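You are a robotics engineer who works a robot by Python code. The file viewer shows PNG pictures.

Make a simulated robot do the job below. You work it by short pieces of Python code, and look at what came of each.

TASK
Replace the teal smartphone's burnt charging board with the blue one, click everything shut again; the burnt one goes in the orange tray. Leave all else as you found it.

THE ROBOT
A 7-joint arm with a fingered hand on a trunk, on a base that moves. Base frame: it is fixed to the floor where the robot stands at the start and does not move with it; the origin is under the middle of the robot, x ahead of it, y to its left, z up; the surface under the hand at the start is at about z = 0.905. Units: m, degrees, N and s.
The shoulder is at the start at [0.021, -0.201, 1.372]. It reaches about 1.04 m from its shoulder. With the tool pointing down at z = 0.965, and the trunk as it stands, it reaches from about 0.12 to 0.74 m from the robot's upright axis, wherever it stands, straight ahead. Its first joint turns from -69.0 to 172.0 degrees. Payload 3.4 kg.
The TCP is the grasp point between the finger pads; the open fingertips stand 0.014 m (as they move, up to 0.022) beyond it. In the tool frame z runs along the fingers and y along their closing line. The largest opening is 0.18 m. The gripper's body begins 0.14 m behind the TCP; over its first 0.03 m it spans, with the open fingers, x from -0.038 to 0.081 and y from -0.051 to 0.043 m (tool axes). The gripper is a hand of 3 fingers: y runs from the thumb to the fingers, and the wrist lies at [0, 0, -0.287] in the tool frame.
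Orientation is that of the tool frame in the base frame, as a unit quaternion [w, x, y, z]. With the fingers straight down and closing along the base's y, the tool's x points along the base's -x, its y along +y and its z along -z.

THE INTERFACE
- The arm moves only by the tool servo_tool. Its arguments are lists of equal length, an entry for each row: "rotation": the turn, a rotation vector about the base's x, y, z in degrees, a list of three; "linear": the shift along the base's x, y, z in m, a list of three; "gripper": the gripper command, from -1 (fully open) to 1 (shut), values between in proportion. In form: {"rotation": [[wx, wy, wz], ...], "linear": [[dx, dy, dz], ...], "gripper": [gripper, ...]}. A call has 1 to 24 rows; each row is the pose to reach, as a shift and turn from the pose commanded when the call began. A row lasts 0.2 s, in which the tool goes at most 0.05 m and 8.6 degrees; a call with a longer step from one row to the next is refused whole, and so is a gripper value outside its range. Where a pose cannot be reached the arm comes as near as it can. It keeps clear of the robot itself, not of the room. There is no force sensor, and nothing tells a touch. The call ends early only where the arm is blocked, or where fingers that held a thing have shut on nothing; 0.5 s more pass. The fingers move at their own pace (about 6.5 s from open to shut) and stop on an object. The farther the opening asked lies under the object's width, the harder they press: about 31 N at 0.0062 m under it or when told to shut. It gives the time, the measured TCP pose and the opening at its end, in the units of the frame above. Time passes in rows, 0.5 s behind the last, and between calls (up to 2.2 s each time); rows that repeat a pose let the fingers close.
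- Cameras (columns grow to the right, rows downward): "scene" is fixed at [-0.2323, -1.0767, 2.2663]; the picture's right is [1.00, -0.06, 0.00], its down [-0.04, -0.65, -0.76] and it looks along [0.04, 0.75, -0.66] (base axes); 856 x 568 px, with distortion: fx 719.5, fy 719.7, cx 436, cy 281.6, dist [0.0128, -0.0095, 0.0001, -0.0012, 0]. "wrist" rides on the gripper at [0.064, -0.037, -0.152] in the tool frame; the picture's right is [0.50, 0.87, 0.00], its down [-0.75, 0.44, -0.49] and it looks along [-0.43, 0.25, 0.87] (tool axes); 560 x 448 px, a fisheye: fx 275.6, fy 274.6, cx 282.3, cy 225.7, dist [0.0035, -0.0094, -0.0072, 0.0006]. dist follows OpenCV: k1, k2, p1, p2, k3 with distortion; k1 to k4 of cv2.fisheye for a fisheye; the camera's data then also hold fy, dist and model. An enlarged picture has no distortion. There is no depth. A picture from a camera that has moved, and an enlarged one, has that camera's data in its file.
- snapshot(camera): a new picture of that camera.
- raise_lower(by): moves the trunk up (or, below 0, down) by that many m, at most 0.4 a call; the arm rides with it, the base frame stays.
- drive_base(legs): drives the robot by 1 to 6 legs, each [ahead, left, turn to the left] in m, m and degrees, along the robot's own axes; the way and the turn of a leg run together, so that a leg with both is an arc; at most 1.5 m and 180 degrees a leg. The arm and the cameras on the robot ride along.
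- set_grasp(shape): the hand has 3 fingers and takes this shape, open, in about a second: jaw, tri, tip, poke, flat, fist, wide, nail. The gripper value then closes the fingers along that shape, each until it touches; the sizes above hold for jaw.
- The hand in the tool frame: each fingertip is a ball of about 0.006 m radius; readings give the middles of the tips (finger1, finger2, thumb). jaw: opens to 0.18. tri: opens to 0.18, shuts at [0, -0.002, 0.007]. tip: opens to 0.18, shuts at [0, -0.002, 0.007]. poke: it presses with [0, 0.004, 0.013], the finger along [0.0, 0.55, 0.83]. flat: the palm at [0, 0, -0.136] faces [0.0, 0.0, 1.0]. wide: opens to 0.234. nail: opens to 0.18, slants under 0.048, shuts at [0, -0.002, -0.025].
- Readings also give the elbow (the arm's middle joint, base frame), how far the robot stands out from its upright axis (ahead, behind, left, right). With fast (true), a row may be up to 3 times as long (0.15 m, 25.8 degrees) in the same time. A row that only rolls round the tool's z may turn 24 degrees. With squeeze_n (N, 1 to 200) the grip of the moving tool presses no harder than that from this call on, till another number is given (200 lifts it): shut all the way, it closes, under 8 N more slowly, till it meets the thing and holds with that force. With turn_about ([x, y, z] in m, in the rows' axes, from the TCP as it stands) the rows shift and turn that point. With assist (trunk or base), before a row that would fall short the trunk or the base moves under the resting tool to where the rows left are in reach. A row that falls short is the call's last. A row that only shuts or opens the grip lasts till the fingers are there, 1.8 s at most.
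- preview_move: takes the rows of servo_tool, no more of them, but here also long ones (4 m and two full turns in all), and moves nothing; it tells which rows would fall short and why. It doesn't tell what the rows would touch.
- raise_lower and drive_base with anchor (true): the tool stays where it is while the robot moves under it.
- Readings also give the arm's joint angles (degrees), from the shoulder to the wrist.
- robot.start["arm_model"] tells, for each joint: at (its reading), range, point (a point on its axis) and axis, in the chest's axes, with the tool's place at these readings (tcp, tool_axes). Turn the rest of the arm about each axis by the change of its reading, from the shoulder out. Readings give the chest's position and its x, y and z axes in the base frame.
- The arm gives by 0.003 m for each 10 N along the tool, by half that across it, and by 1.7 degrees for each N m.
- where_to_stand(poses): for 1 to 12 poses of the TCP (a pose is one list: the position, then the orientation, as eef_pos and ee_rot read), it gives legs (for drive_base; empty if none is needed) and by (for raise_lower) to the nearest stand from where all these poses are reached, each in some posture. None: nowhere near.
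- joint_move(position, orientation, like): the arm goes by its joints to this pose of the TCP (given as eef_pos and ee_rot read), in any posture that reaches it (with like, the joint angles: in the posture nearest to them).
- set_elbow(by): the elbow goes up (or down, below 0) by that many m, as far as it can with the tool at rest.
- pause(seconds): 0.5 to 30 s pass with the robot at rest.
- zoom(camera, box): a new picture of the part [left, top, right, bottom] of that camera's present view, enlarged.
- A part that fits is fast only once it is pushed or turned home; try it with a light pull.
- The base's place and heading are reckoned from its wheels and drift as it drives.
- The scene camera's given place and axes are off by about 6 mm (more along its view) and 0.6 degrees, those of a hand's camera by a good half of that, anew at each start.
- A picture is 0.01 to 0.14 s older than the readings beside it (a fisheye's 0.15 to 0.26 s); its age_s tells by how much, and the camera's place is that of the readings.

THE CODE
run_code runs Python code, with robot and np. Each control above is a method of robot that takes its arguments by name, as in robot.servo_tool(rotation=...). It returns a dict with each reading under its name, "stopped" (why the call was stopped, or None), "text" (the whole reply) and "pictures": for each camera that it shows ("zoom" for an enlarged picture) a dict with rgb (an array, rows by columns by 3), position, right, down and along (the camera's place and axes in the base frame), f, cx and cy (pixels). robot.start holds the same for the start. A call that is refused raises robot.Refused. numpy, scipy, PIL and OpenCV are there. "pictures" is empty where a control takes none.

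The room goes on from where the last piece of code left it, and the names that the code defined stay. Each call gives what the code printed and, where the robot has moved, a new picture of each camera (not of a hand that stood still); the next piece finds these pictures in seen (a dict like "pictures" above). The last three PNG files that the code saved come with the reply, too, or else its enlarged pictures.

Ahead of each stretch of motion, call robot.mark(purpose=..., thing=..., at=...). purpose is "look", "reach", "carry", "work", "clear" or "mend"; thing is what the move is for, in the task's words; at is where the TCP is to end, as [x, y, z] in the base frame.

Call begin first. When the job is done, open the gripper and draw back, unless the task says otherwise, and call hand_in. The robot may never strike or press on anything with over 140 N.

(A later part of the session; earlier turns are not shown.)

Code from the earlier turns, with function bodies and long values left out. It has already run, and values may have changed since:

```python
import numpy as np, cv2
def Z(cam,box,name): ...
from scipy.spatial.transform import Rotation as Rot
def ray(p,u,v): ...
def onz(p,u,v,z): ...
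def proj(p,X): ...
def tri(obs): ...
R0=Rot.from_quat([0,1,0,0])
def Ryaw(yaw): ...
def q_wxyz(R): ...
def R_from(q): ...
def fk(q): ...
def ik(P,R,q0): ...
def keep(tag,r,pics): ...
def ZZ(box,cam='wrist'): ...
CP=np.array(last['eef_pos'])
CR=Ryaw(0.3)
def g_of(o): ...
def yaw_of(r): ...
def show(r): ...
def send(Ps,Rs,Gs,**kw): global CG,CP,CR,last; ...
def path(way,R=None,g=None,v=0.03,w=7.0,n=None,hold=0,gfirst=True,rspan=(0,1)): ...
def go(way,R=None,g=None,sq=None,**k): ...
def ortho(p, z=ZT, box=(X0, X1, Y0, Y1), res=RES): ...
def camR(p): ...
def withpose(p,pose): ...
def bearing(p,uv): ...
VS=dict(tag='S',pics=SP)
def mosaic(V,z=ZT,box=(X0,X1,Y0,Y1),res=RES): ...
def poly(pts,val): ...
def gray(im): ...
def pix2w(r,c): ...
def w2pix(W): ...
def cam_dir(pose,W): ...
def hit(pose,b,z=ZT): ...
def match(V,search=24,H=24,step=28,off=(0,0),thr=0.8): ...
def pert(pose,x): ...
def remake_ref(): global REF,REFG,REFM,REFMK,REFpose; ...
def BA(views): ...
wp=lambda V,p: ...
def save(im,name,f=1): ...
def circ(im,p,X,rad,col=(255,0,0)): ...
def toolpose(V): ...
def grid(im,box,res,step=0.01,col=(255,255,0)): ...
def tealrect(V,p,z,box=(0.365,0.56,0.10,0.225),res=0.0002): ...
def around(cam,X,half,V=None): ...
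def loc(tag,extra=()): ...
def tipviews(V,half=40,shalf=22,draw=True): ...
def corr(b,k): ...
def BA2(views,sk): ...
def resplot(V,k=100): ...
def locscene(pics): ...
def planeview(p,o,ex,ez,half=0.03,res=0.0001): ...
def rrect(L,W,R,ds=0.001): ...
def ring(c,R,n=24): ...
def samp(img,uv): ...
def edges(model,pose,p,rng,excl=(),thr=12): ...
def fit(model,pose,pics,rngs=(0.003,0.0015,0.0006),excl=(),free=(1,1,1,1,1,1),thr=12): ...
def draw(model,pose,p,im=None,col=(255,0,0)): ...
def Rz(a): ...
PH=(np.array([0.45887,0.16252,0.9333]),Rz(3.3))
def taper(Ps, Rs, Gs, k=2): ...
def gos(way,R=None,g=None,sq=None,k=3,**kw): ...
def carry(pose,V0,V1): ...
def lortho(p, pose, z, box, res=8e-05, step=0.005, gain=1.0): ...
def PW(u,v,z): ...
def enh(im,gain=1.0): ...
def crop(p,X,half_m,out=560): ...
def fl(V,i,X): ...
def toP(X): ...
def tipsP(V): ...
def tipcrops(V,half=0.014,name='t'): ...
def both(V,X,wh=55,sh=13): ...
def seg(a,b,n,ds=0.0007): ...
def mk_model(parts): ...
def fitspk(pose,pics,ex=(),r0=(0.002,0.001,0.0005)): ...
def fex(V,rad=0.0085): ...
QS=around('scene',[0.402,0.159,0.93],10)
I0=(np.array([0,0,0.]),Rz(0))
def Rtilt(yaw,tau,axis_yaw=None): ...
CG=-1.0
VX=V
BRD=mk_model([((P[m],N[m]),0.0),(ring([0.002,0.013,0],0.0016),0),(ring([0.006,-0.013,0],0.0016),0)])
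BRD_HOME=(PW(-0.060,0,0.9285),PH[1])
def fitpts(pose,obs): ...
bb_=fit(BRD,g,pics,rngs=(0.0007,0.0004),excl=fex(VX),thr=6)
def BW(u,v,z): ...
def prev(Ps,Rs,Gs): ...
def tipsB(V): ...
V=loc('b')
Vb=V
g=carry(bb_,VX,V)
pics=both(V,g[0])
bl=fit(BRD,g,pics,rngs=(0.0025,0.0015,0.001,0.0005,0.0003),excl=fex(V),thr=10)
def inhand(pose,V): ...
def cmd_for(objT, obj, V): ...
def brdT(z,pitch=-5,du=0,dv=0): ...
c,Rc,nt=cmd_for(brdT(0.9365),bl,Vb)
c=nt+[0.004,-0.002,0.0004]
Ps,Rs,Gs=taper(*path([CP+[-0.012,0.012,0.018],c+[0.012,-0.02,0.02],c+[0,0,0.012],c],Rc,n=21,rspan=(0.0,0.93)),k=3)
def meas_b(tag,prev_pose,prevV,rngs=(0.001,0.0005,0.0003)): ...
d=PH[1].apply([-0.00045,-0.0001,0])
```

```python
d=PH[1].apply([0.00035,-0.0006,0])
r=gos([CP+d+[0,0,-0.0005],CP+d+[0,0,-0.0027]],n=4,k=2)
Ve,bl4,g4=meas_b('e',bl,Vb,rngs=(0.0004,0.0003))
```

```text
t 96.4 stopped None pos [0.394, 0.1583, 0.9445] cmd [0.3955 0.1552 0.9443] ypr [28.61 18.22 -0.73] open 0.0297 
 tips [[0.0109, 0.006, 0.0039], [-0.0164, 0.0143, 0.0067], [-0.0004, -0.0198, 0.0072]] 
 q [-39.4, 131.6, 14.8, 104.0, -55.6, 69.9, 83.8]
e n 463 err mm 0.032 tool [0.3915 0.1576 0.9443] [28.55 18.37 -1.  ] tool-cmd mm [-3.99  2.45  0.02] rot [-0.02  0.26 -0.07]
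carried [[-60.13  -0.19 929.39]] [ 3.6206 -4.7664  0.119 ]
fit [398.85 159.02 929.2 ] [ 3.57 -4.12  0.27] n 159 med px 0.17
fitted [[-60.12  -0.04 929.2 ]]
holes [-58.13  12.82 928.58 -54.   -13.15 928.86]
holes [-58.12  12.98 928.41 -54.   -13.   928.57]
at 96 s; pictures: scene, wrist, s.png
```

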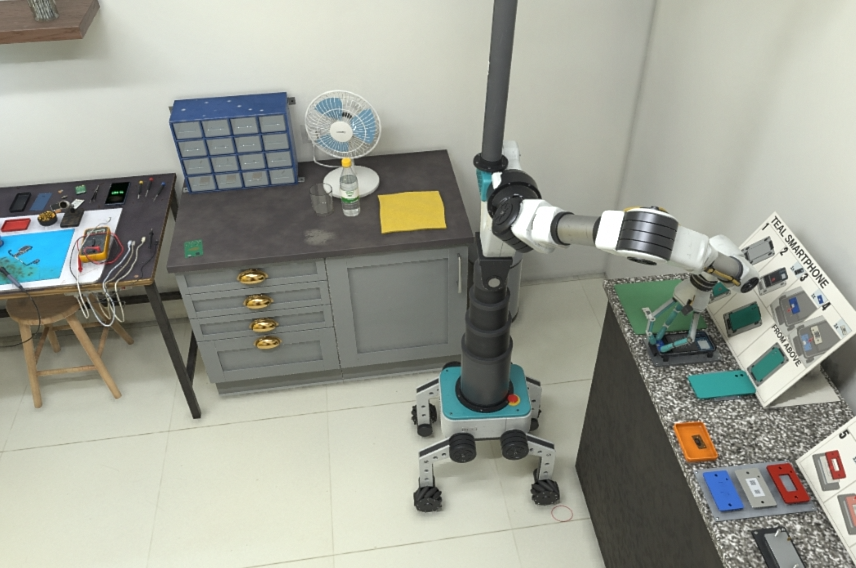

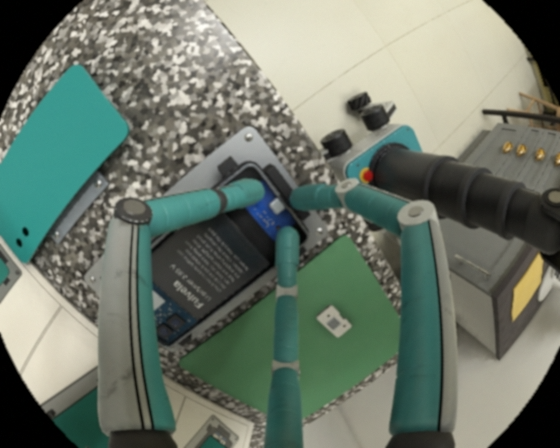

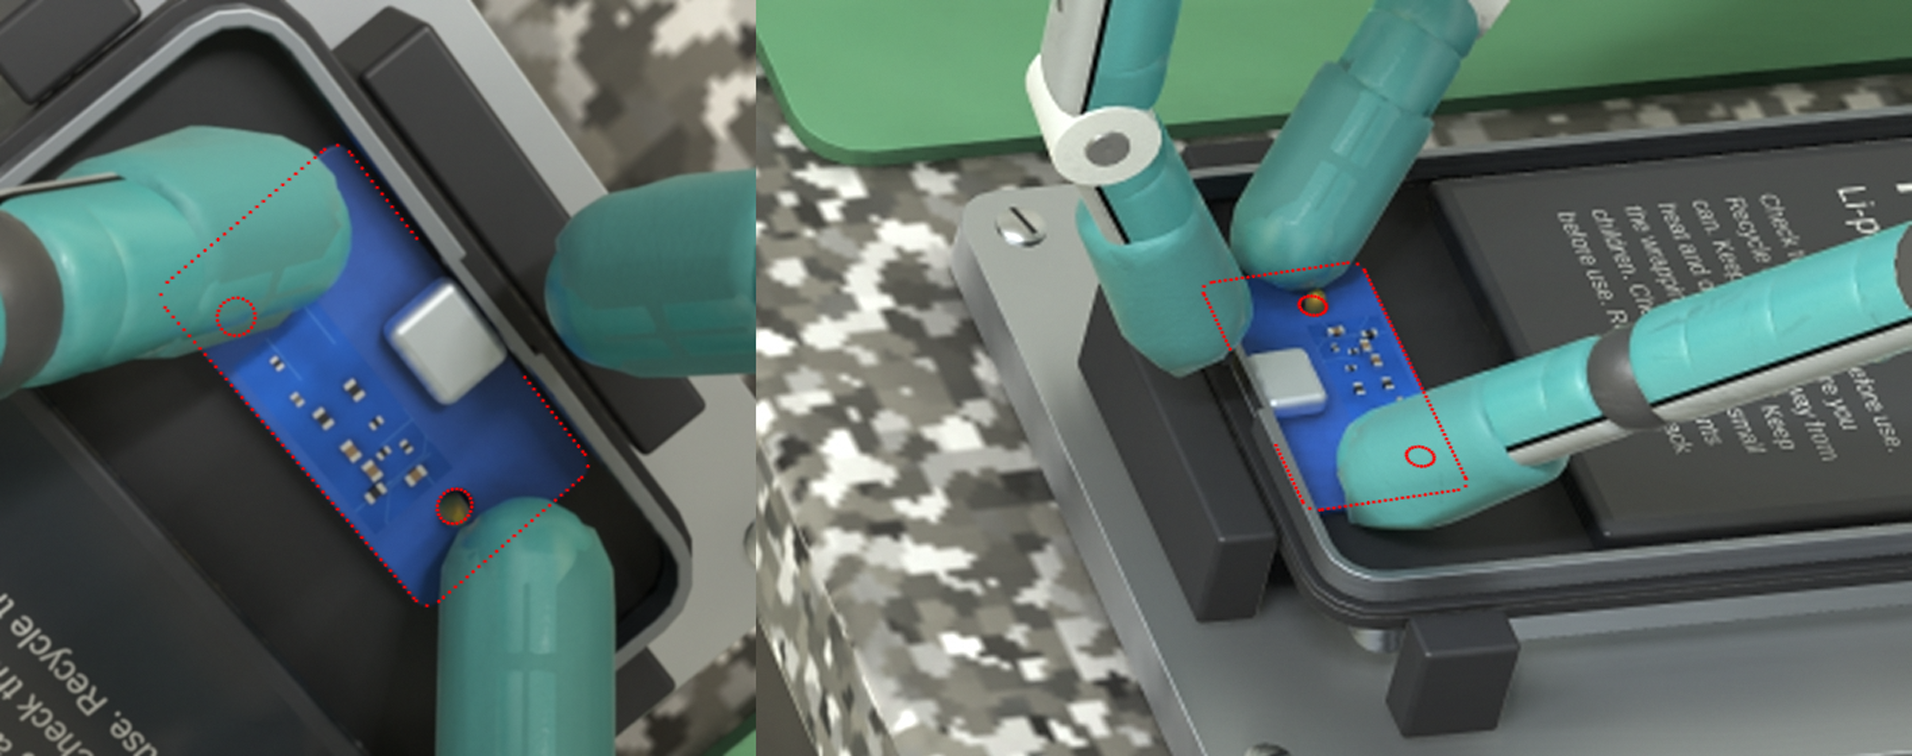

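```python
robot.mark(purpose='clear',thing="the blue charging board",at=list(map(float,CP)))
def release(o,P1=None,n=3):
    P1=CP.copy() if P1 is None else P1
    r=send([P1]*n,[CR]*n,[g_of(o)]*n)
    for _ in range(3):
        if abs(r['opening']-o)<0.0015: break
        r=send([P1],[CR],[g_of(o)])
    return r
r=release(0.041,n=6)
V=loc('f');Vf=V;print(tipsP(V));pics=both(V,BRD_HOME[0],wh=48,sh=10)
b5=fit(BRD,BRD_HOME,pics,rngs=(0.0008,0.0004,0.0003),excl=fex(V),thr=10);print(toP(b5[0]))
bx=(-0.076,-0.044,-0.026,0.026)
save(np.hstack([lortho(wp(VS,QS),PH,0.9285,bx,res=0.00006,gain=1.2),lortho(pics[1],PH,0.9285,bx,res=0.00006,gain=1.2)]),'o')
```

```text
t 98.4 stopped None pos [0.3928, 0.1562, 0.9458] cmd [0.3955 0.1552 0.9443] ypr [28.73 18.22 -0.75] open 0.0404 
 tips [[0.0229, 0.0124, 0.0075], [-0.0221, 0.0135, 0.0072], [-0.0001, -0.0273, 0.0067]] 
 q [-39.2, 131.5, 14.8, 103.9, -55.5, 70.1, 83.6]
f n 465 err mm 0.033 tool [0.3914 0.1578 0.9459] [28.59 18.32 -0.94] tool-cmd mm [-4.12  2.6   1.61] rot [ 0.06  0.21 -0.03]
[[-94.65   0.66 946.98]
 [-56.32  20.79 934.65]
 [-58.64 -25.5  935.82]]
fit [399.19 158.89 928.04] [ 1.98 -0.7  -0.02] n 241 med px 0.24
[[-59.79  -0.18 928.04]]
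at 98 s; pictures: scene, wrist, s.png, o.png
```

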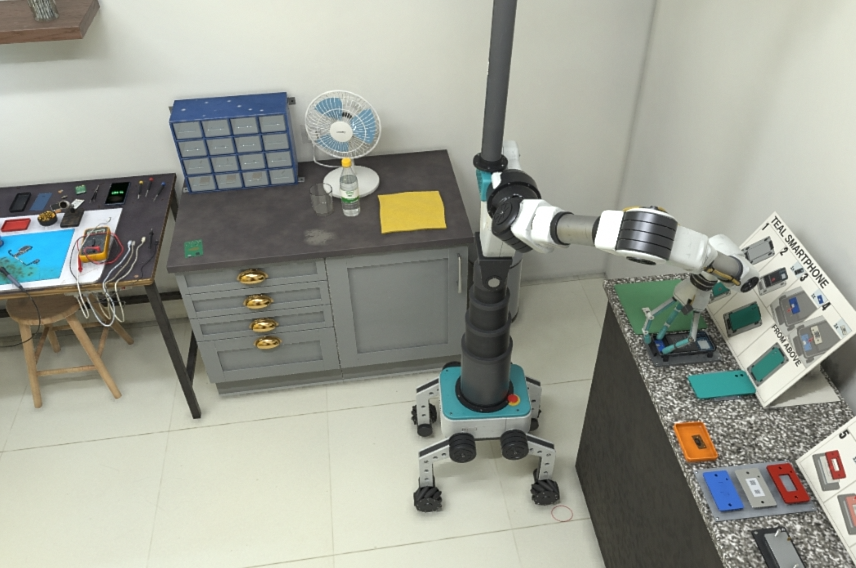

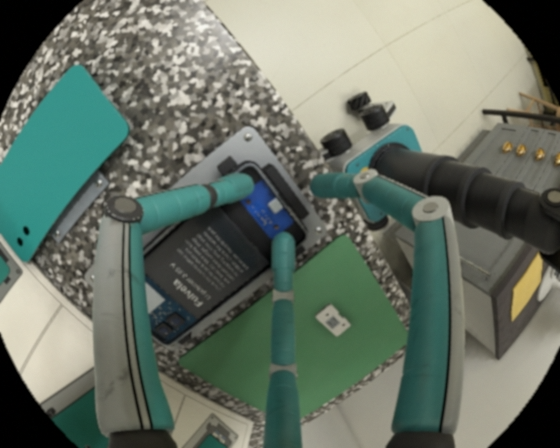

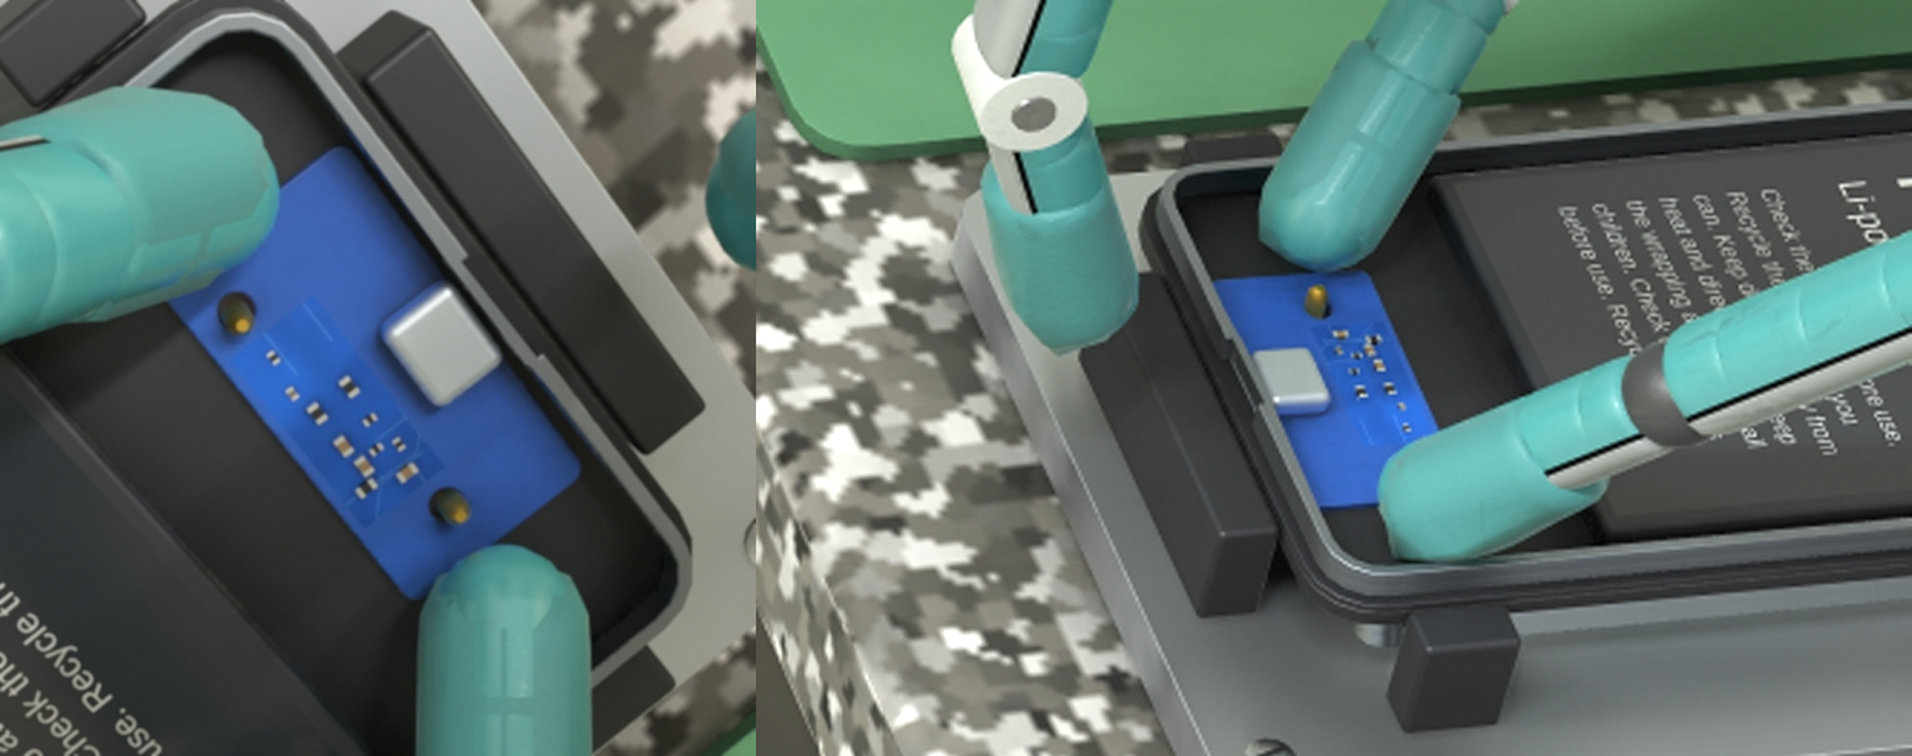

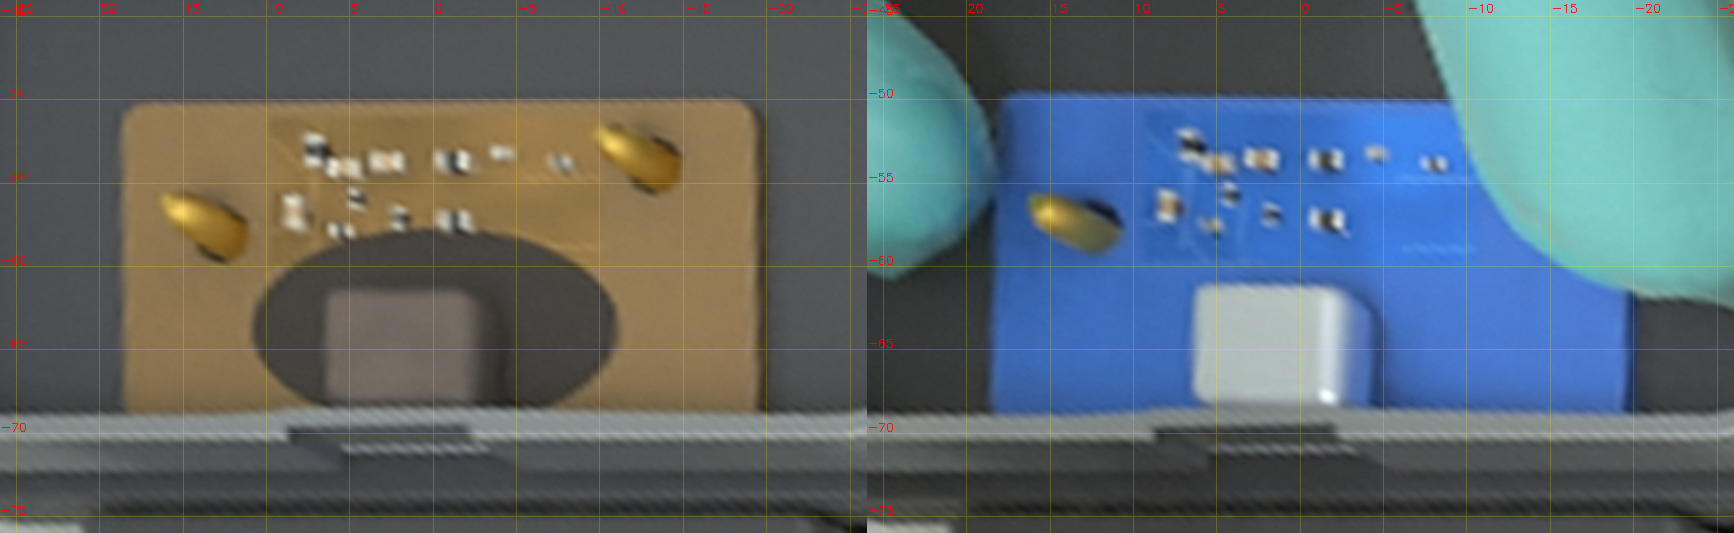

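```python
OFFP=np.array([0.004,-0.0022,0.0002])
Rp=Rtilt(42.2,8);tp_=PW(-0.0686,-0.0019,0.9443)+OFFP
robot.mark(purpose='work',thing="the blue charging board, pressed home over its dowels",at=list(map(float,tp_)))
Ps,Rs,Gs=taper(*path([CP+[0,0,0.006],tp_+[0,0,0.005],tp_+[0,0,0.0015]],Rp,n=9,rspan=(0.2,0.9)),k=2)
Gs=[CG if i<3 else g_of(0.0315) for i in range(len(Ps))]
r=send(Ps,Rs,Gs,squeeze_n=30)
V=loc('g');Vg=V;print(tipsP(V));tipcrops(V);both(V,BRD_HOME[0],wh=48,sh=10);
```

```text
t 100.7 stopped None pos [0.3922, 0.1569, 0.9459] cmd [0.3945 0.1545 0.946 ] ypr [42.28  7.77 -1.53] open 0.0318 
 tips [[0.0188, 0.0109, 0.007], [-0.0189, 0.0099, 0.0071], [0.0003, -0.022, 0.0065]] 
 q [-32.0, 125.7, 13.8, 112.8, -66.7, 64.8, 78.7]
g n 514 err mm 0.039 tool [0.391  0.1569 0.946 ] [42.04  7.89 -1.94] tool-cmd mm [-3.51  2.39 -0.  ] rot [-0.28  0.07 -0.28]
[[-90.35  -5.09 942.14]
 [-60.61  17.58 937.28]
 [-55.61 -19.31 938.13]]
at 101 s; pictures: scene, wrist, t.png, s.png
```

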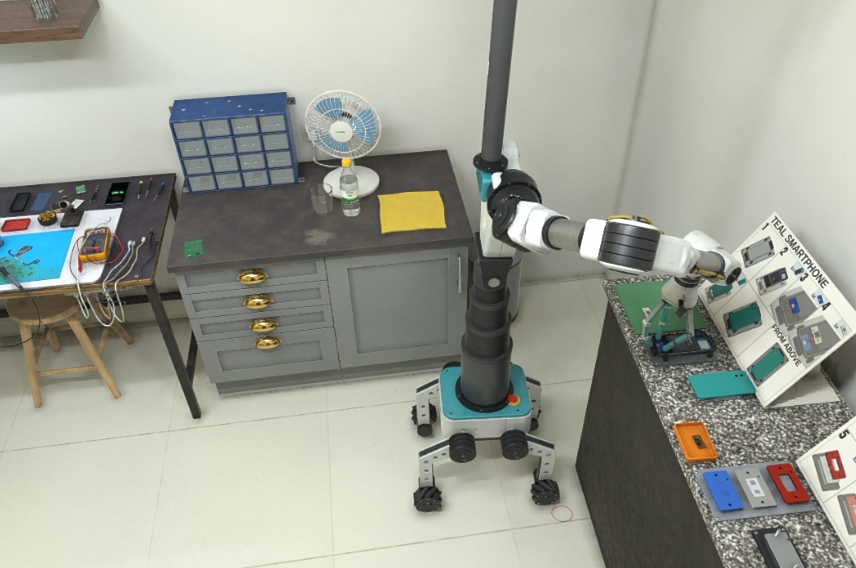

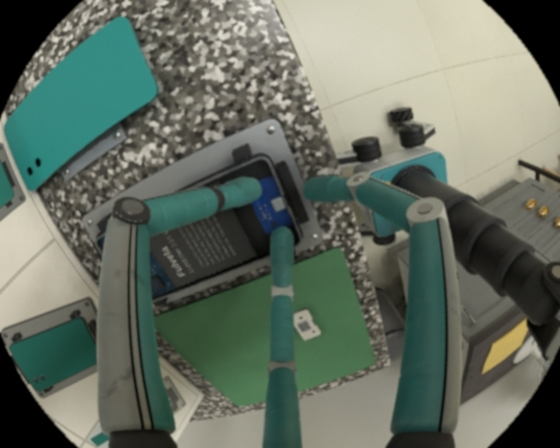

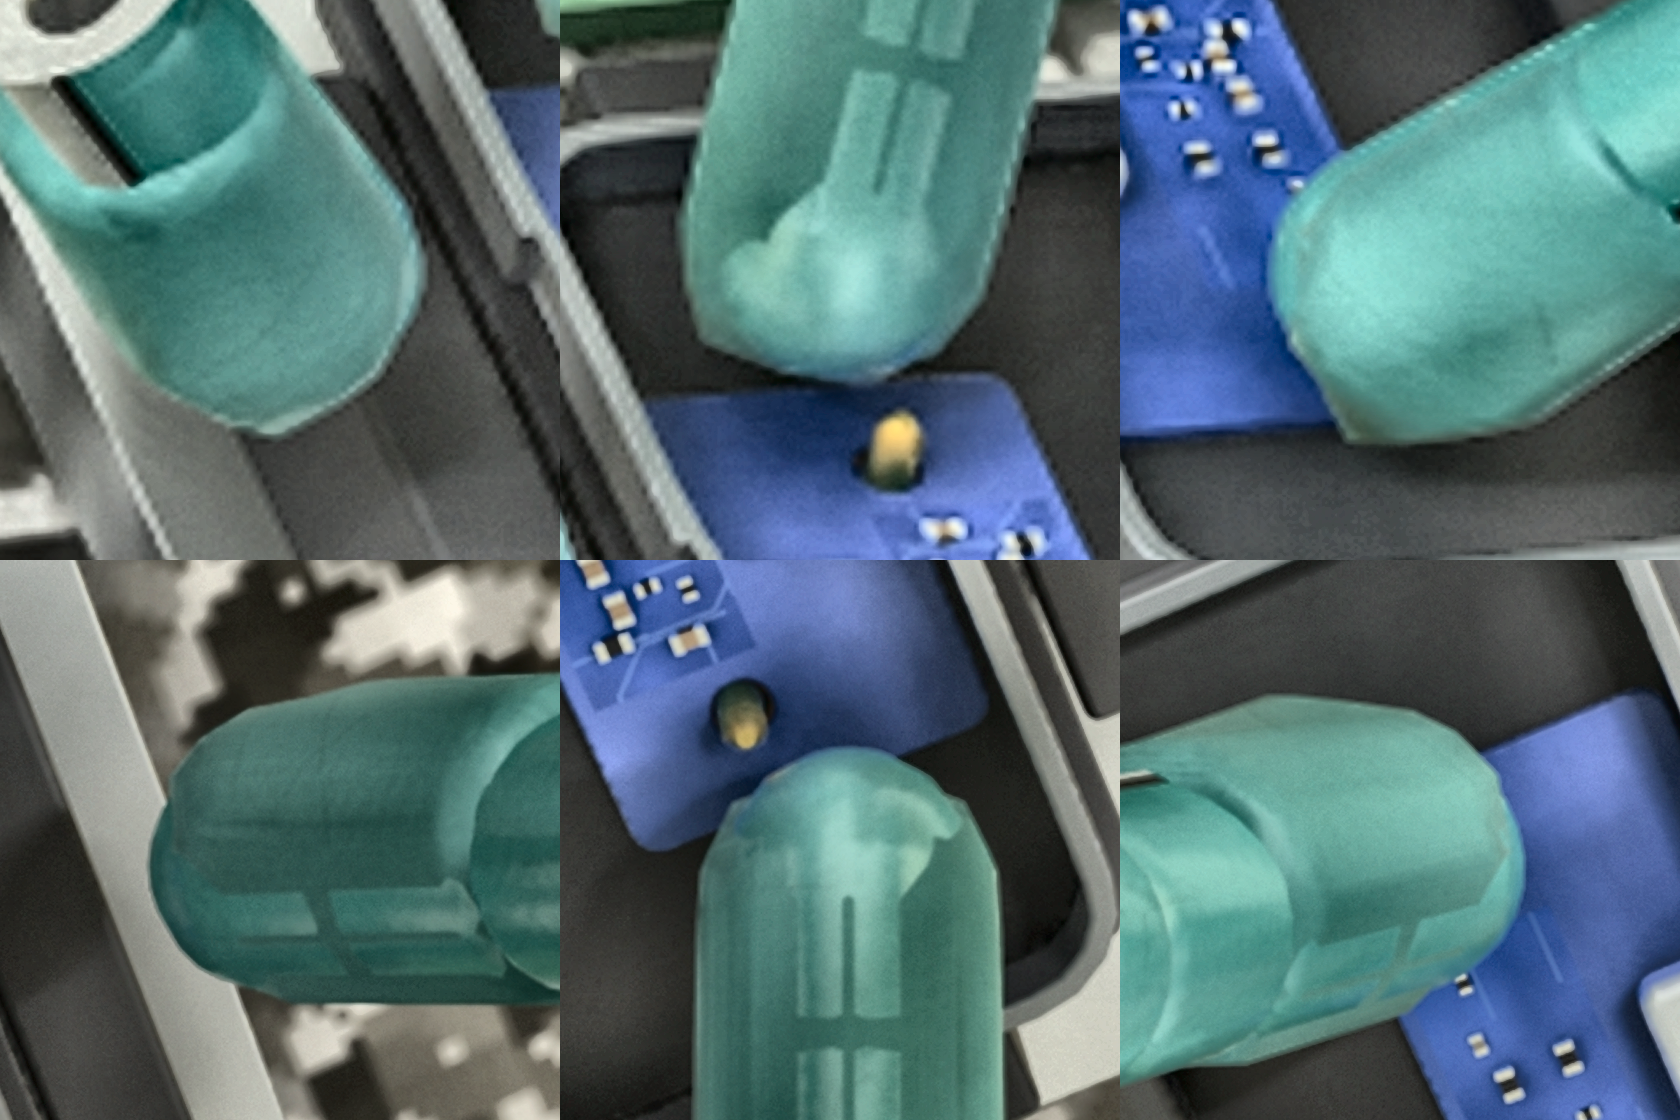

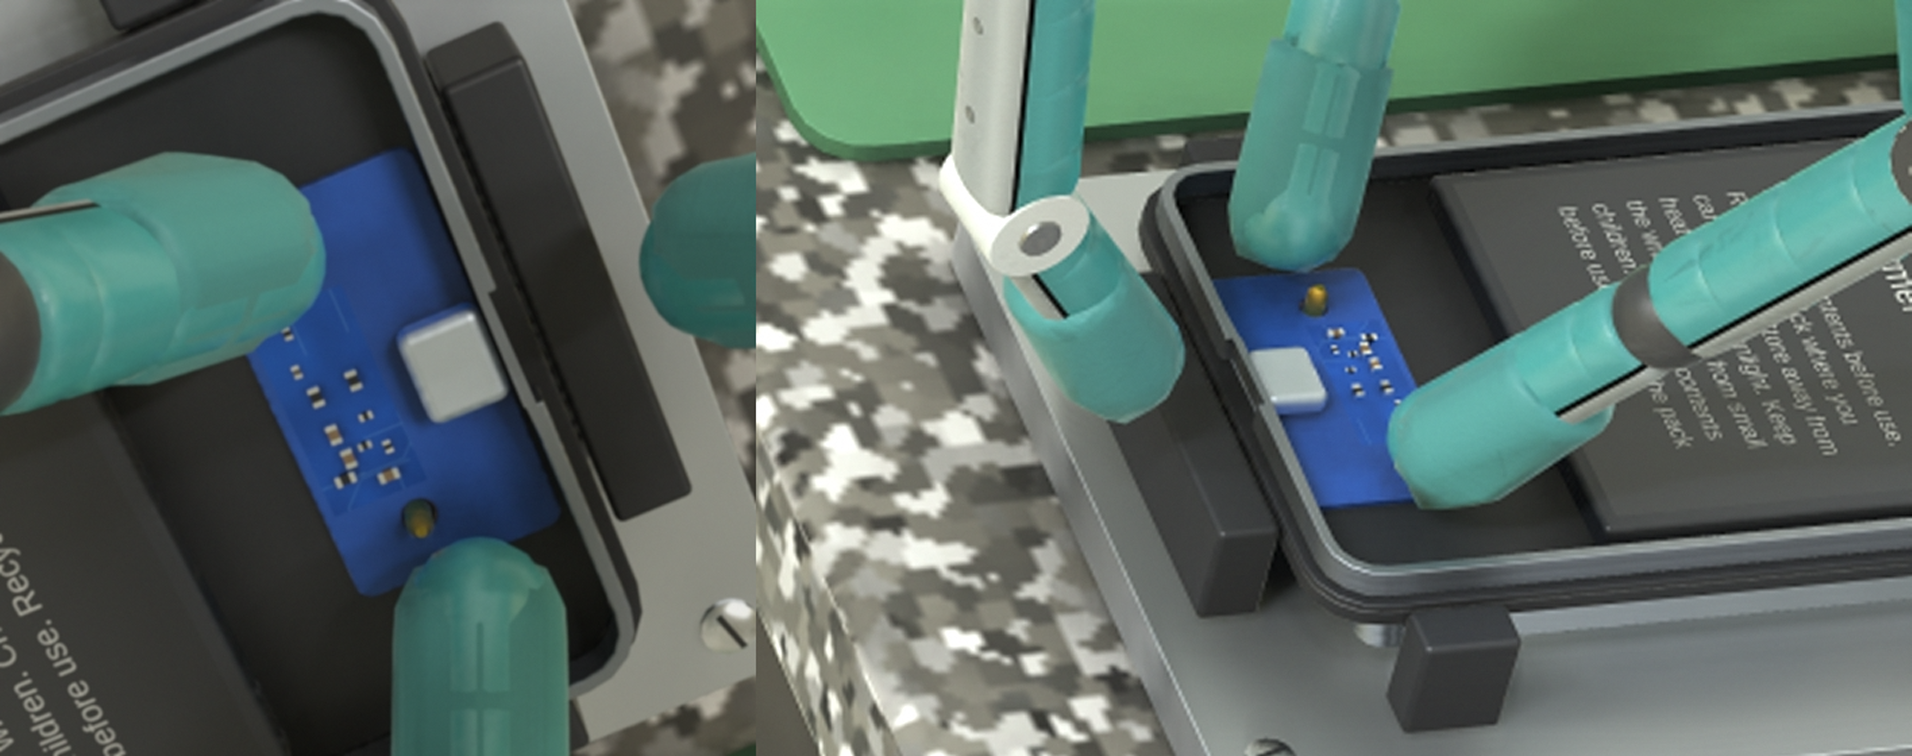

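```python
def fitb(V):
    pics=[wp(V,V['w1']),wp(VS,V['s1'])]
    b=fit(BRD,(BRD_HOME[0]-[0,0,0.0003],BRD_HOME[1]),pics,rngs=(0.0008,0.0004,0.0003),excl=fex(V),thr=10);print(V['tag'],toP(b[0]));return b
fitb(Vg)
print(toP(onz(Vg['cs'][1],318,383,0.9303)),toP(onz(Vg['cs'][2],228,444,0.9308)))
t=CP+[0,0.0006,-0.0075]
Ps,Rs,Gs=path([CP+[0,0.0006,-0.001],t],n=7,hold=2)
r=send(Ps,Rs,Gs)
V=loc('h');Vh=V;print(tipsP(V));tipcrops(V);both(V,BRD_HOME[0],wh=48,sh=10);fitb(V);
```

```text
fit [398.82 159.1  928.12] [ 2.93 -0.5   0.01] n 200 med px 0.32
g [[-60.15   0.05 928.12]]
[[-57.54  16.81 930.3 ]] [[-58.24 -23.33 930.8 ]]
t 103.1 stopped None pos [0.3932, 0.158, 0.9446] cmd [0.3945 0.1551 0.9385] ypr [41.92  7.48 -1.64] open 0.0319 
 tips [[0.0188, 0.0109, 0.007], [-0.0182, 0.0114, 0.0074], [0.0003, -0.022, 0.0065]] 
 q [-32.5, 125.7, 13.8, 112.6, -67.0, 64.1, 78.8]
h n 504 err mm 0.039 tool [0.3918 0.1575 0.9435] [41.94  7.44 -1.91] tool-cmd mm [-2.67  2.46  5.03] rot [-0.26 -0.39 -0.36]
[[-89.44  -4.44 939.5 ]
 [-61.14  18.93 934.75]
 [-54.69 -18.7  935.77]]
fit [398.88 159.15 928.03] [ 3.24 -0.45 -0.04] n 205 med px 0.25
h [[-60.08   0.09 928.03]]
at 103 s; pictures: scene, wrist, t.png, s.png
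```

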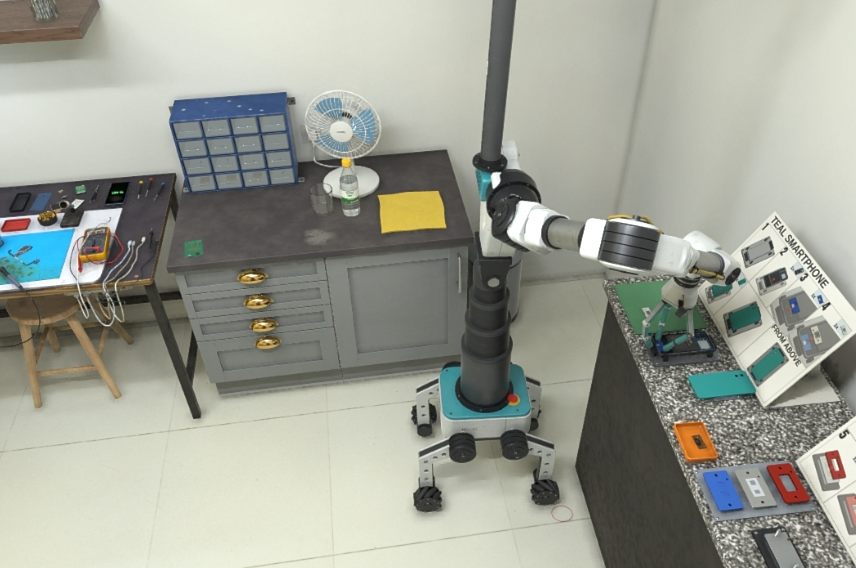

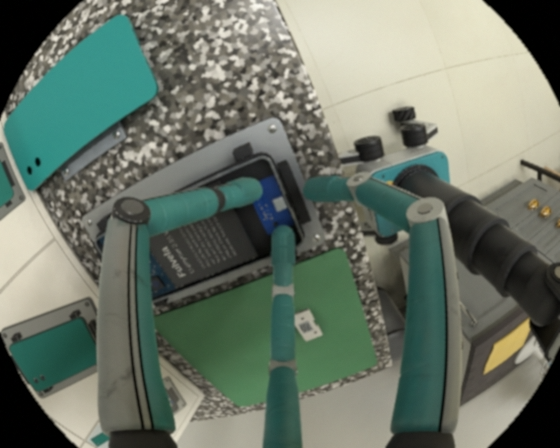

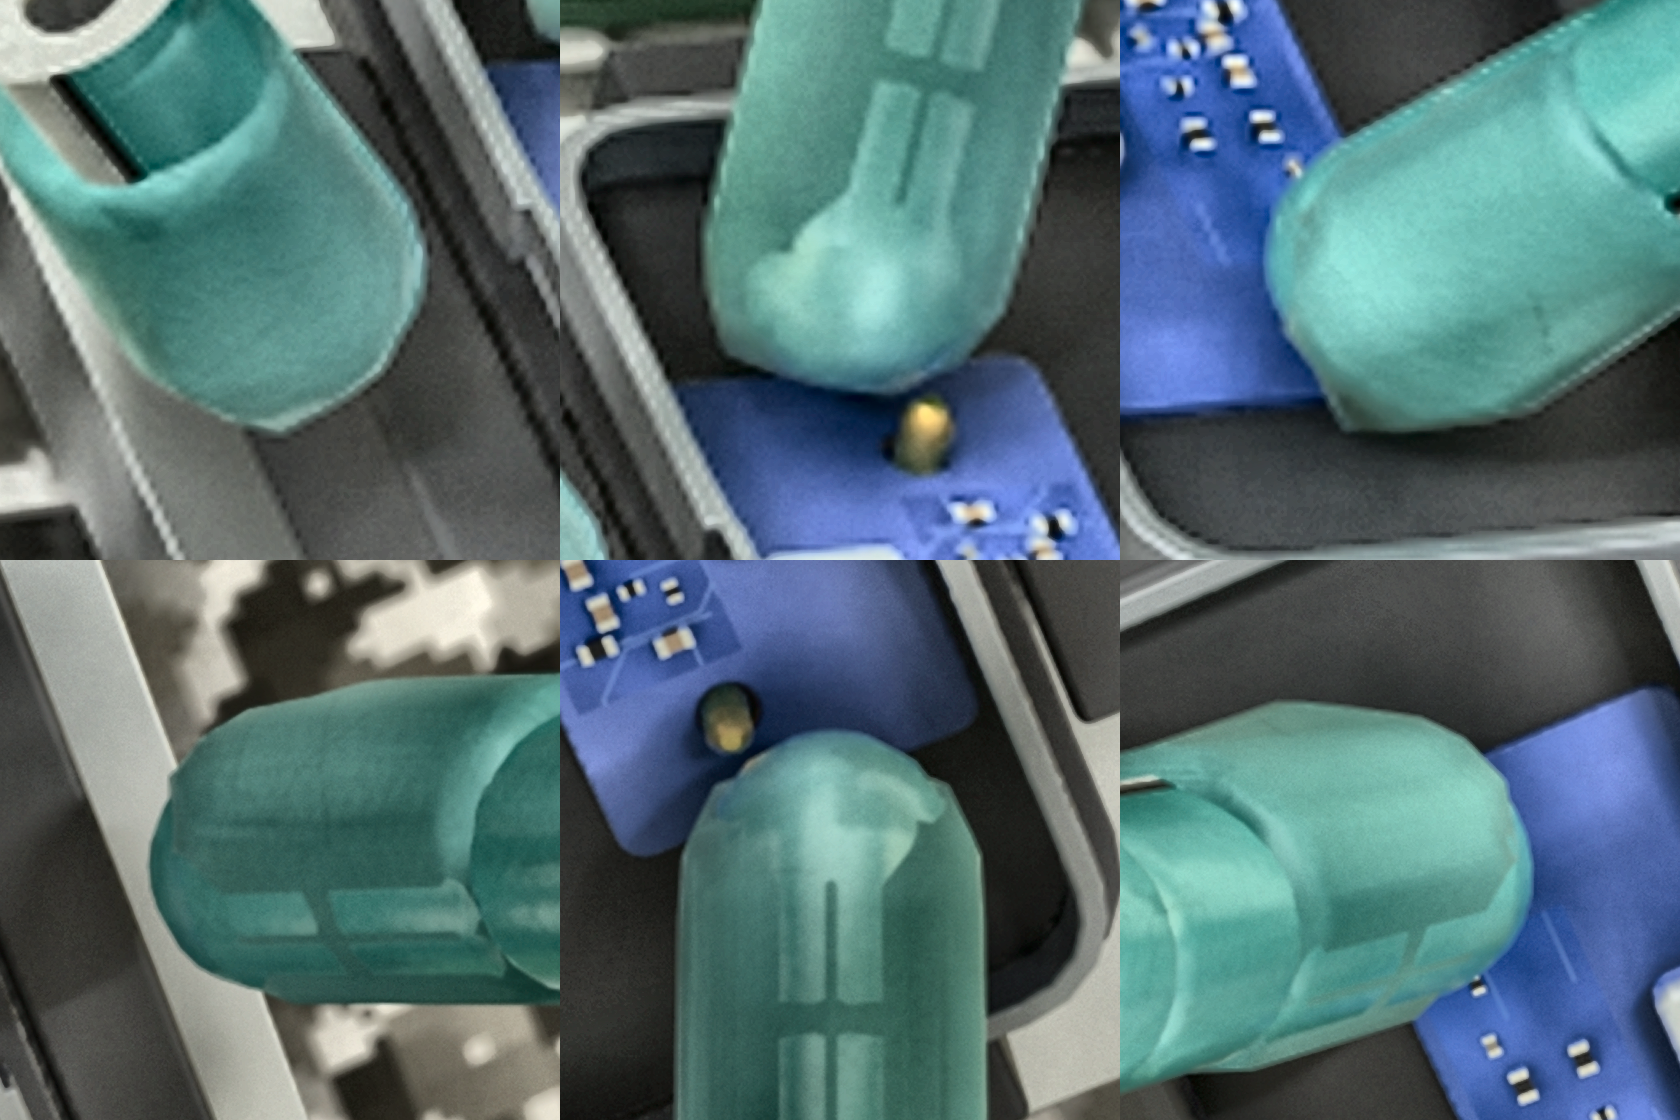

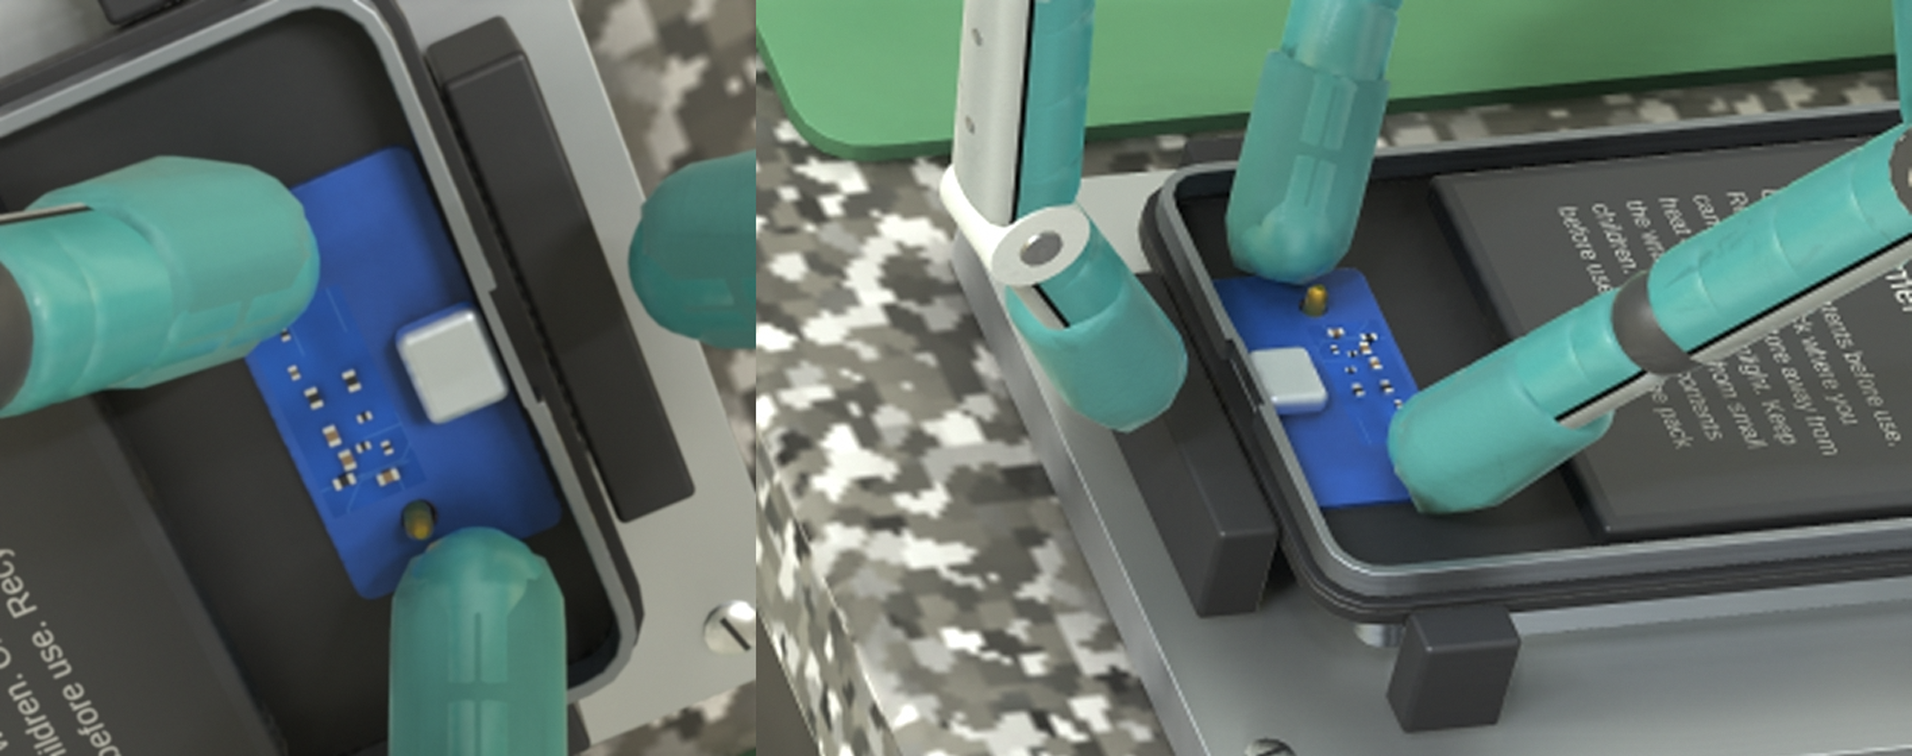

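```python
r=send([CP+[0,0,-0.0015],CP+[0,0,-0.003],CP+[0,0,-0.00301]],[CR]*3,[CG]*3)
V=loc('i');Vi=V;both(V,BRD_HOME[0],wh=48,sh=10);fitb(V)
X=np.array([0.4087,0.297,0.911])
pics=[wp(Vi,around('wrist',X,28,Vi)),wp(VS,around('scene',X,10))]
sb=(0.39,0.43,0.265,0.33)
pz=[p for p in Vb['pics'] if (lambda uv:10<uv[0]<550 and 10<uv[1]<550)(proj(wp(Vb,p),X)[0])]
print(len(pz))
save(np.hstack([lortho(p,I0,0.911,sb,res=0.0001) for p in pics+[wp(Vb,p) for p in pz[:1]]]),'o')
```

```text
t 104.2 stopped None pos [0.3932, 0.1579, 0.9446] cmd [0.3945 0.1551 0.9355] ypr [42.02  7.11 -1.63] open 0.031 
 tips [[0.0188, 0.0109, 0.007], [-0.0182, 0.0114, 0.0074], [-0.0001, -0.0208, 0.0069]] 
 q [-32.5, 125.8, 13.8, 112.7, -67.2, 63.9, 78.9]
i n 507 err mm 0.038 tool [0.3918 0.1572 0.9433] [41.96  7.19 -1.95] tool-cmd mm [-2.67  2.16  7.81] rot [-0.3  -0.64 -0.33]
fit [398.87 159.18 928.03] [ 3.04 -0.45 -0.12] n 196 med px 0.25
i [[-60.09   0.12 928.03]]
1
at 104 s; pictures: scene, wrist, s.png, o.png
```

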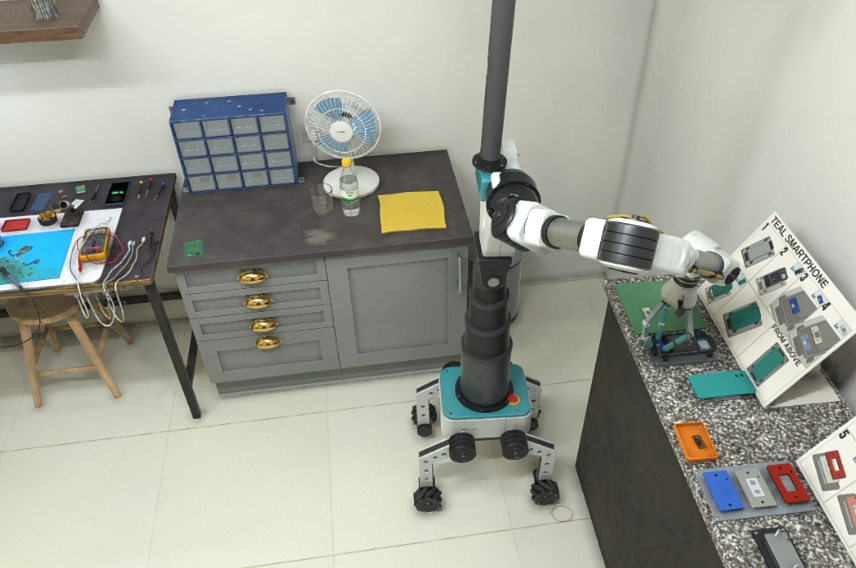

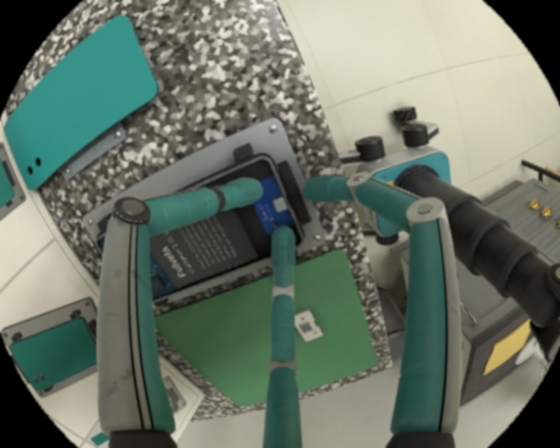

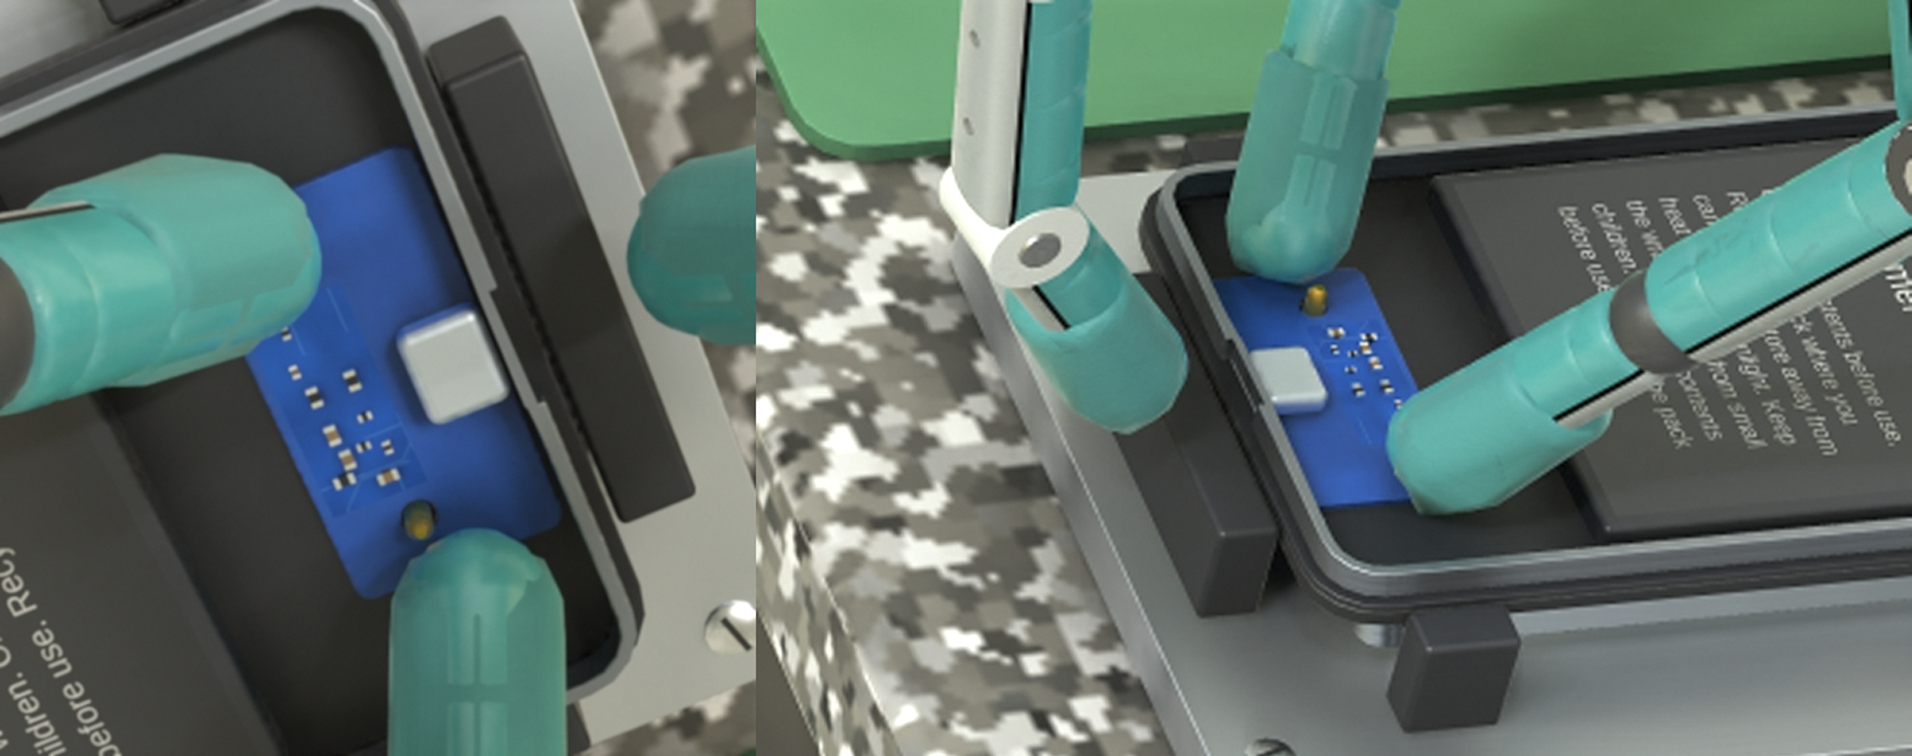

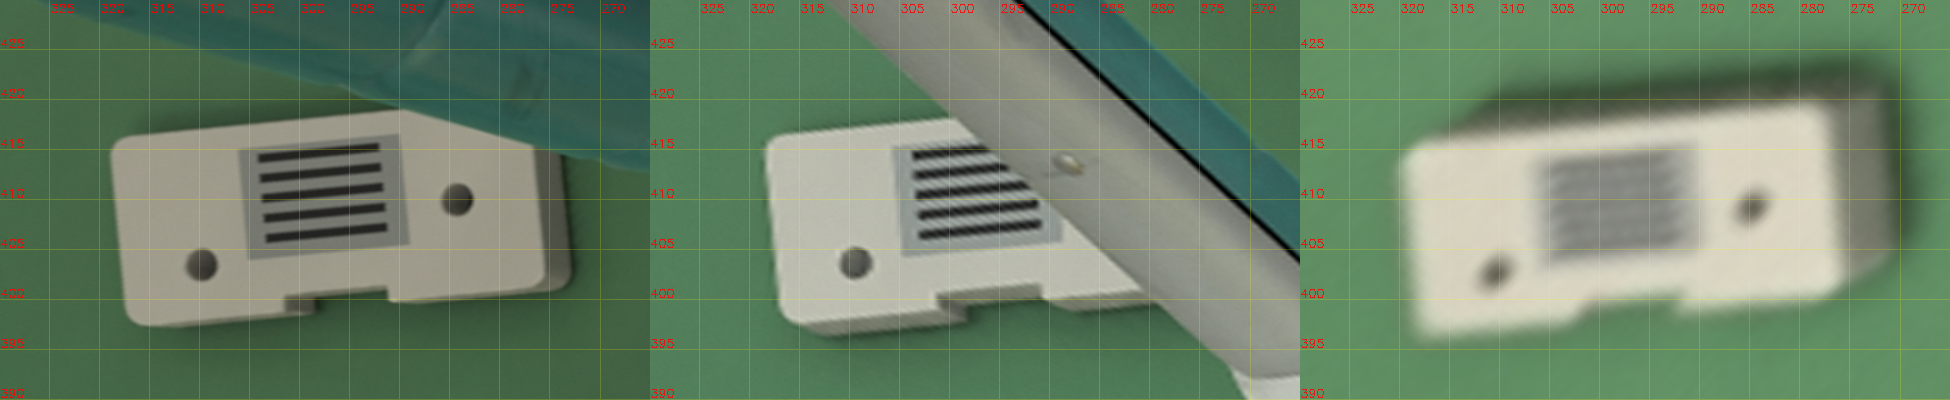

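```python
SPM=fitspk((np.array([0.4087,0.2968,0.9115]),Rz(5.3)),[wp(Vi,around('wrist',X,28,Vi)),wp(VS,around('scene',X,10))],ex=fex(Vi),r0=(0.0007,0.0004))
SPM=(np.array([0.4087,0.2968,0.9115]),Rz(5.3))
def SW(u,v,z):
    w=SPM[0]+SPM[1].apply([u,v,0]);return np.array([w[0],w[1],z])
tS=SW(-0.0175,0,0.8899)+[0.0036,-0.0023,0.0004]
robot.mark(purpose='clear',thing="the blue charging board",at=[0.3945,0.16,0.965])
r=go([CP+[0,0,0.02],[0.3945,0.162,0.965]],Rtilt(40,4),v=0.012,rspan=(0.5,1))
b6=around('scene',BRD_HOME[0],10)
robot.mark(purpose='reach',thing="the speaker on the mat",at=list(map(float,tS)))
last=robot.set_grasp(shape='nail');CG=-1.0
r=go([tS+[0,-0.01,0.07],tS+[0,0,0.048]],Ryaw(35.55),g_of(0.048),n=22,sq=30)
if r['opening']>0.0495: r=send([CP],[CR],[CG])
assert r['opening']<0.0495
r=gos([tS+[0,0,0.006]],n=6)
V=loc('j');Vj=V
pics=both(V,SPM[0],wh=60,sh=12);SPM=fitspk(SPM,pics,ex=fex(V),r0=(0.001,0.0005))
def tipsO(V,O):
    X=np.array([V['tool'][0]+V['tool'][1].apply(t) for t in list(V['tips'])+[[0,0,-0.025]]]);o=Rz(O[1].as_euler('ZYX',degrees=True)[0]).inv().apply(X-O[0]);o[:,2]=X[:,2];return (o*1000).round(2)
print(tipsO(V,SPM))
b7=around('scene',BRD_HOME[0],10);save(b7['rgb'],'o',1.5)
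```

```text
fit [408.69 296.56 911.55] [ 5.6  -0.02  0.05] n 290 med px 0.2
fit [408.68 296.48 911.64] [ 5.61 -0.04  0.04] n 411 med px 0.25
t 105.7 stopped None pos [0.3935, 0.1663, 0.9652] cmd [0.3945 0.162  0.965 ] ypr [39.79  4.19 -0.54] open 0.0323 
 tips [[0.0188, 0.0109, 0.007], [-0.0193, 0.0106, 0.0076], [0.0005, -0.0221, 0.0068]] 
 q [-26.7, 124.1, 12.5, 116.0, -67.9, 64.1, 82.5]
t 111.5 stopped None pos [0.3944, 0.296, 0.9394] cmd [0.3949 0.2929 0.9383] ypr [35.39  0.44 -0.14] open 0.048 
 tips [[0.026, 0.0148, -0.0251], [-0.0259, 0.0149, -0.0252], [-0.0005, -0.0304, -0.0249]] 
 q [-42.5, 137.3, 29.8, 122.0, -72.1, 54.2, 110.7]
t 113.3 stopped None pos [0.3936, 0.2946, 0.897] cmd [0.3949 0.2929 0.8963] ypr [35.28  0.33 -0.1 ] open 0.048 
 tips [[0.026, 0.0148, -0.0251], [-0.0259, 0.0149, -0.0252], [-0.0005, -0.0304, -0.0249]] 
 q [-47.6, 139.7, 28.2, 121.0, -76.2, 49.1, 113.6]
j n 51 err mm 0.046 tool [0.3914 0.2946 0.8961] [35.23  0.39 -0.32] tool-cmd mm [-3.45  1.69 -0.16] rot [-0.32  0.38 -0.32]
fit [408.71 296.54 911.39] [ 5.56 -0.09 -0.08] n 306 med px 0.2
fit [408.61 296.4  911.7 ] [ 5.41  0.1  -0.51] n 437 med px 0.21
[[-47.02  -0.16 921.46]
 [ -2.04  25.73 921.1 ]
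 [ -1.55 -26.2  921.06]
 [-17.1   -0.07 921.14]]
at 113 s; pictures: scene, wrist, s.png, o.png
```

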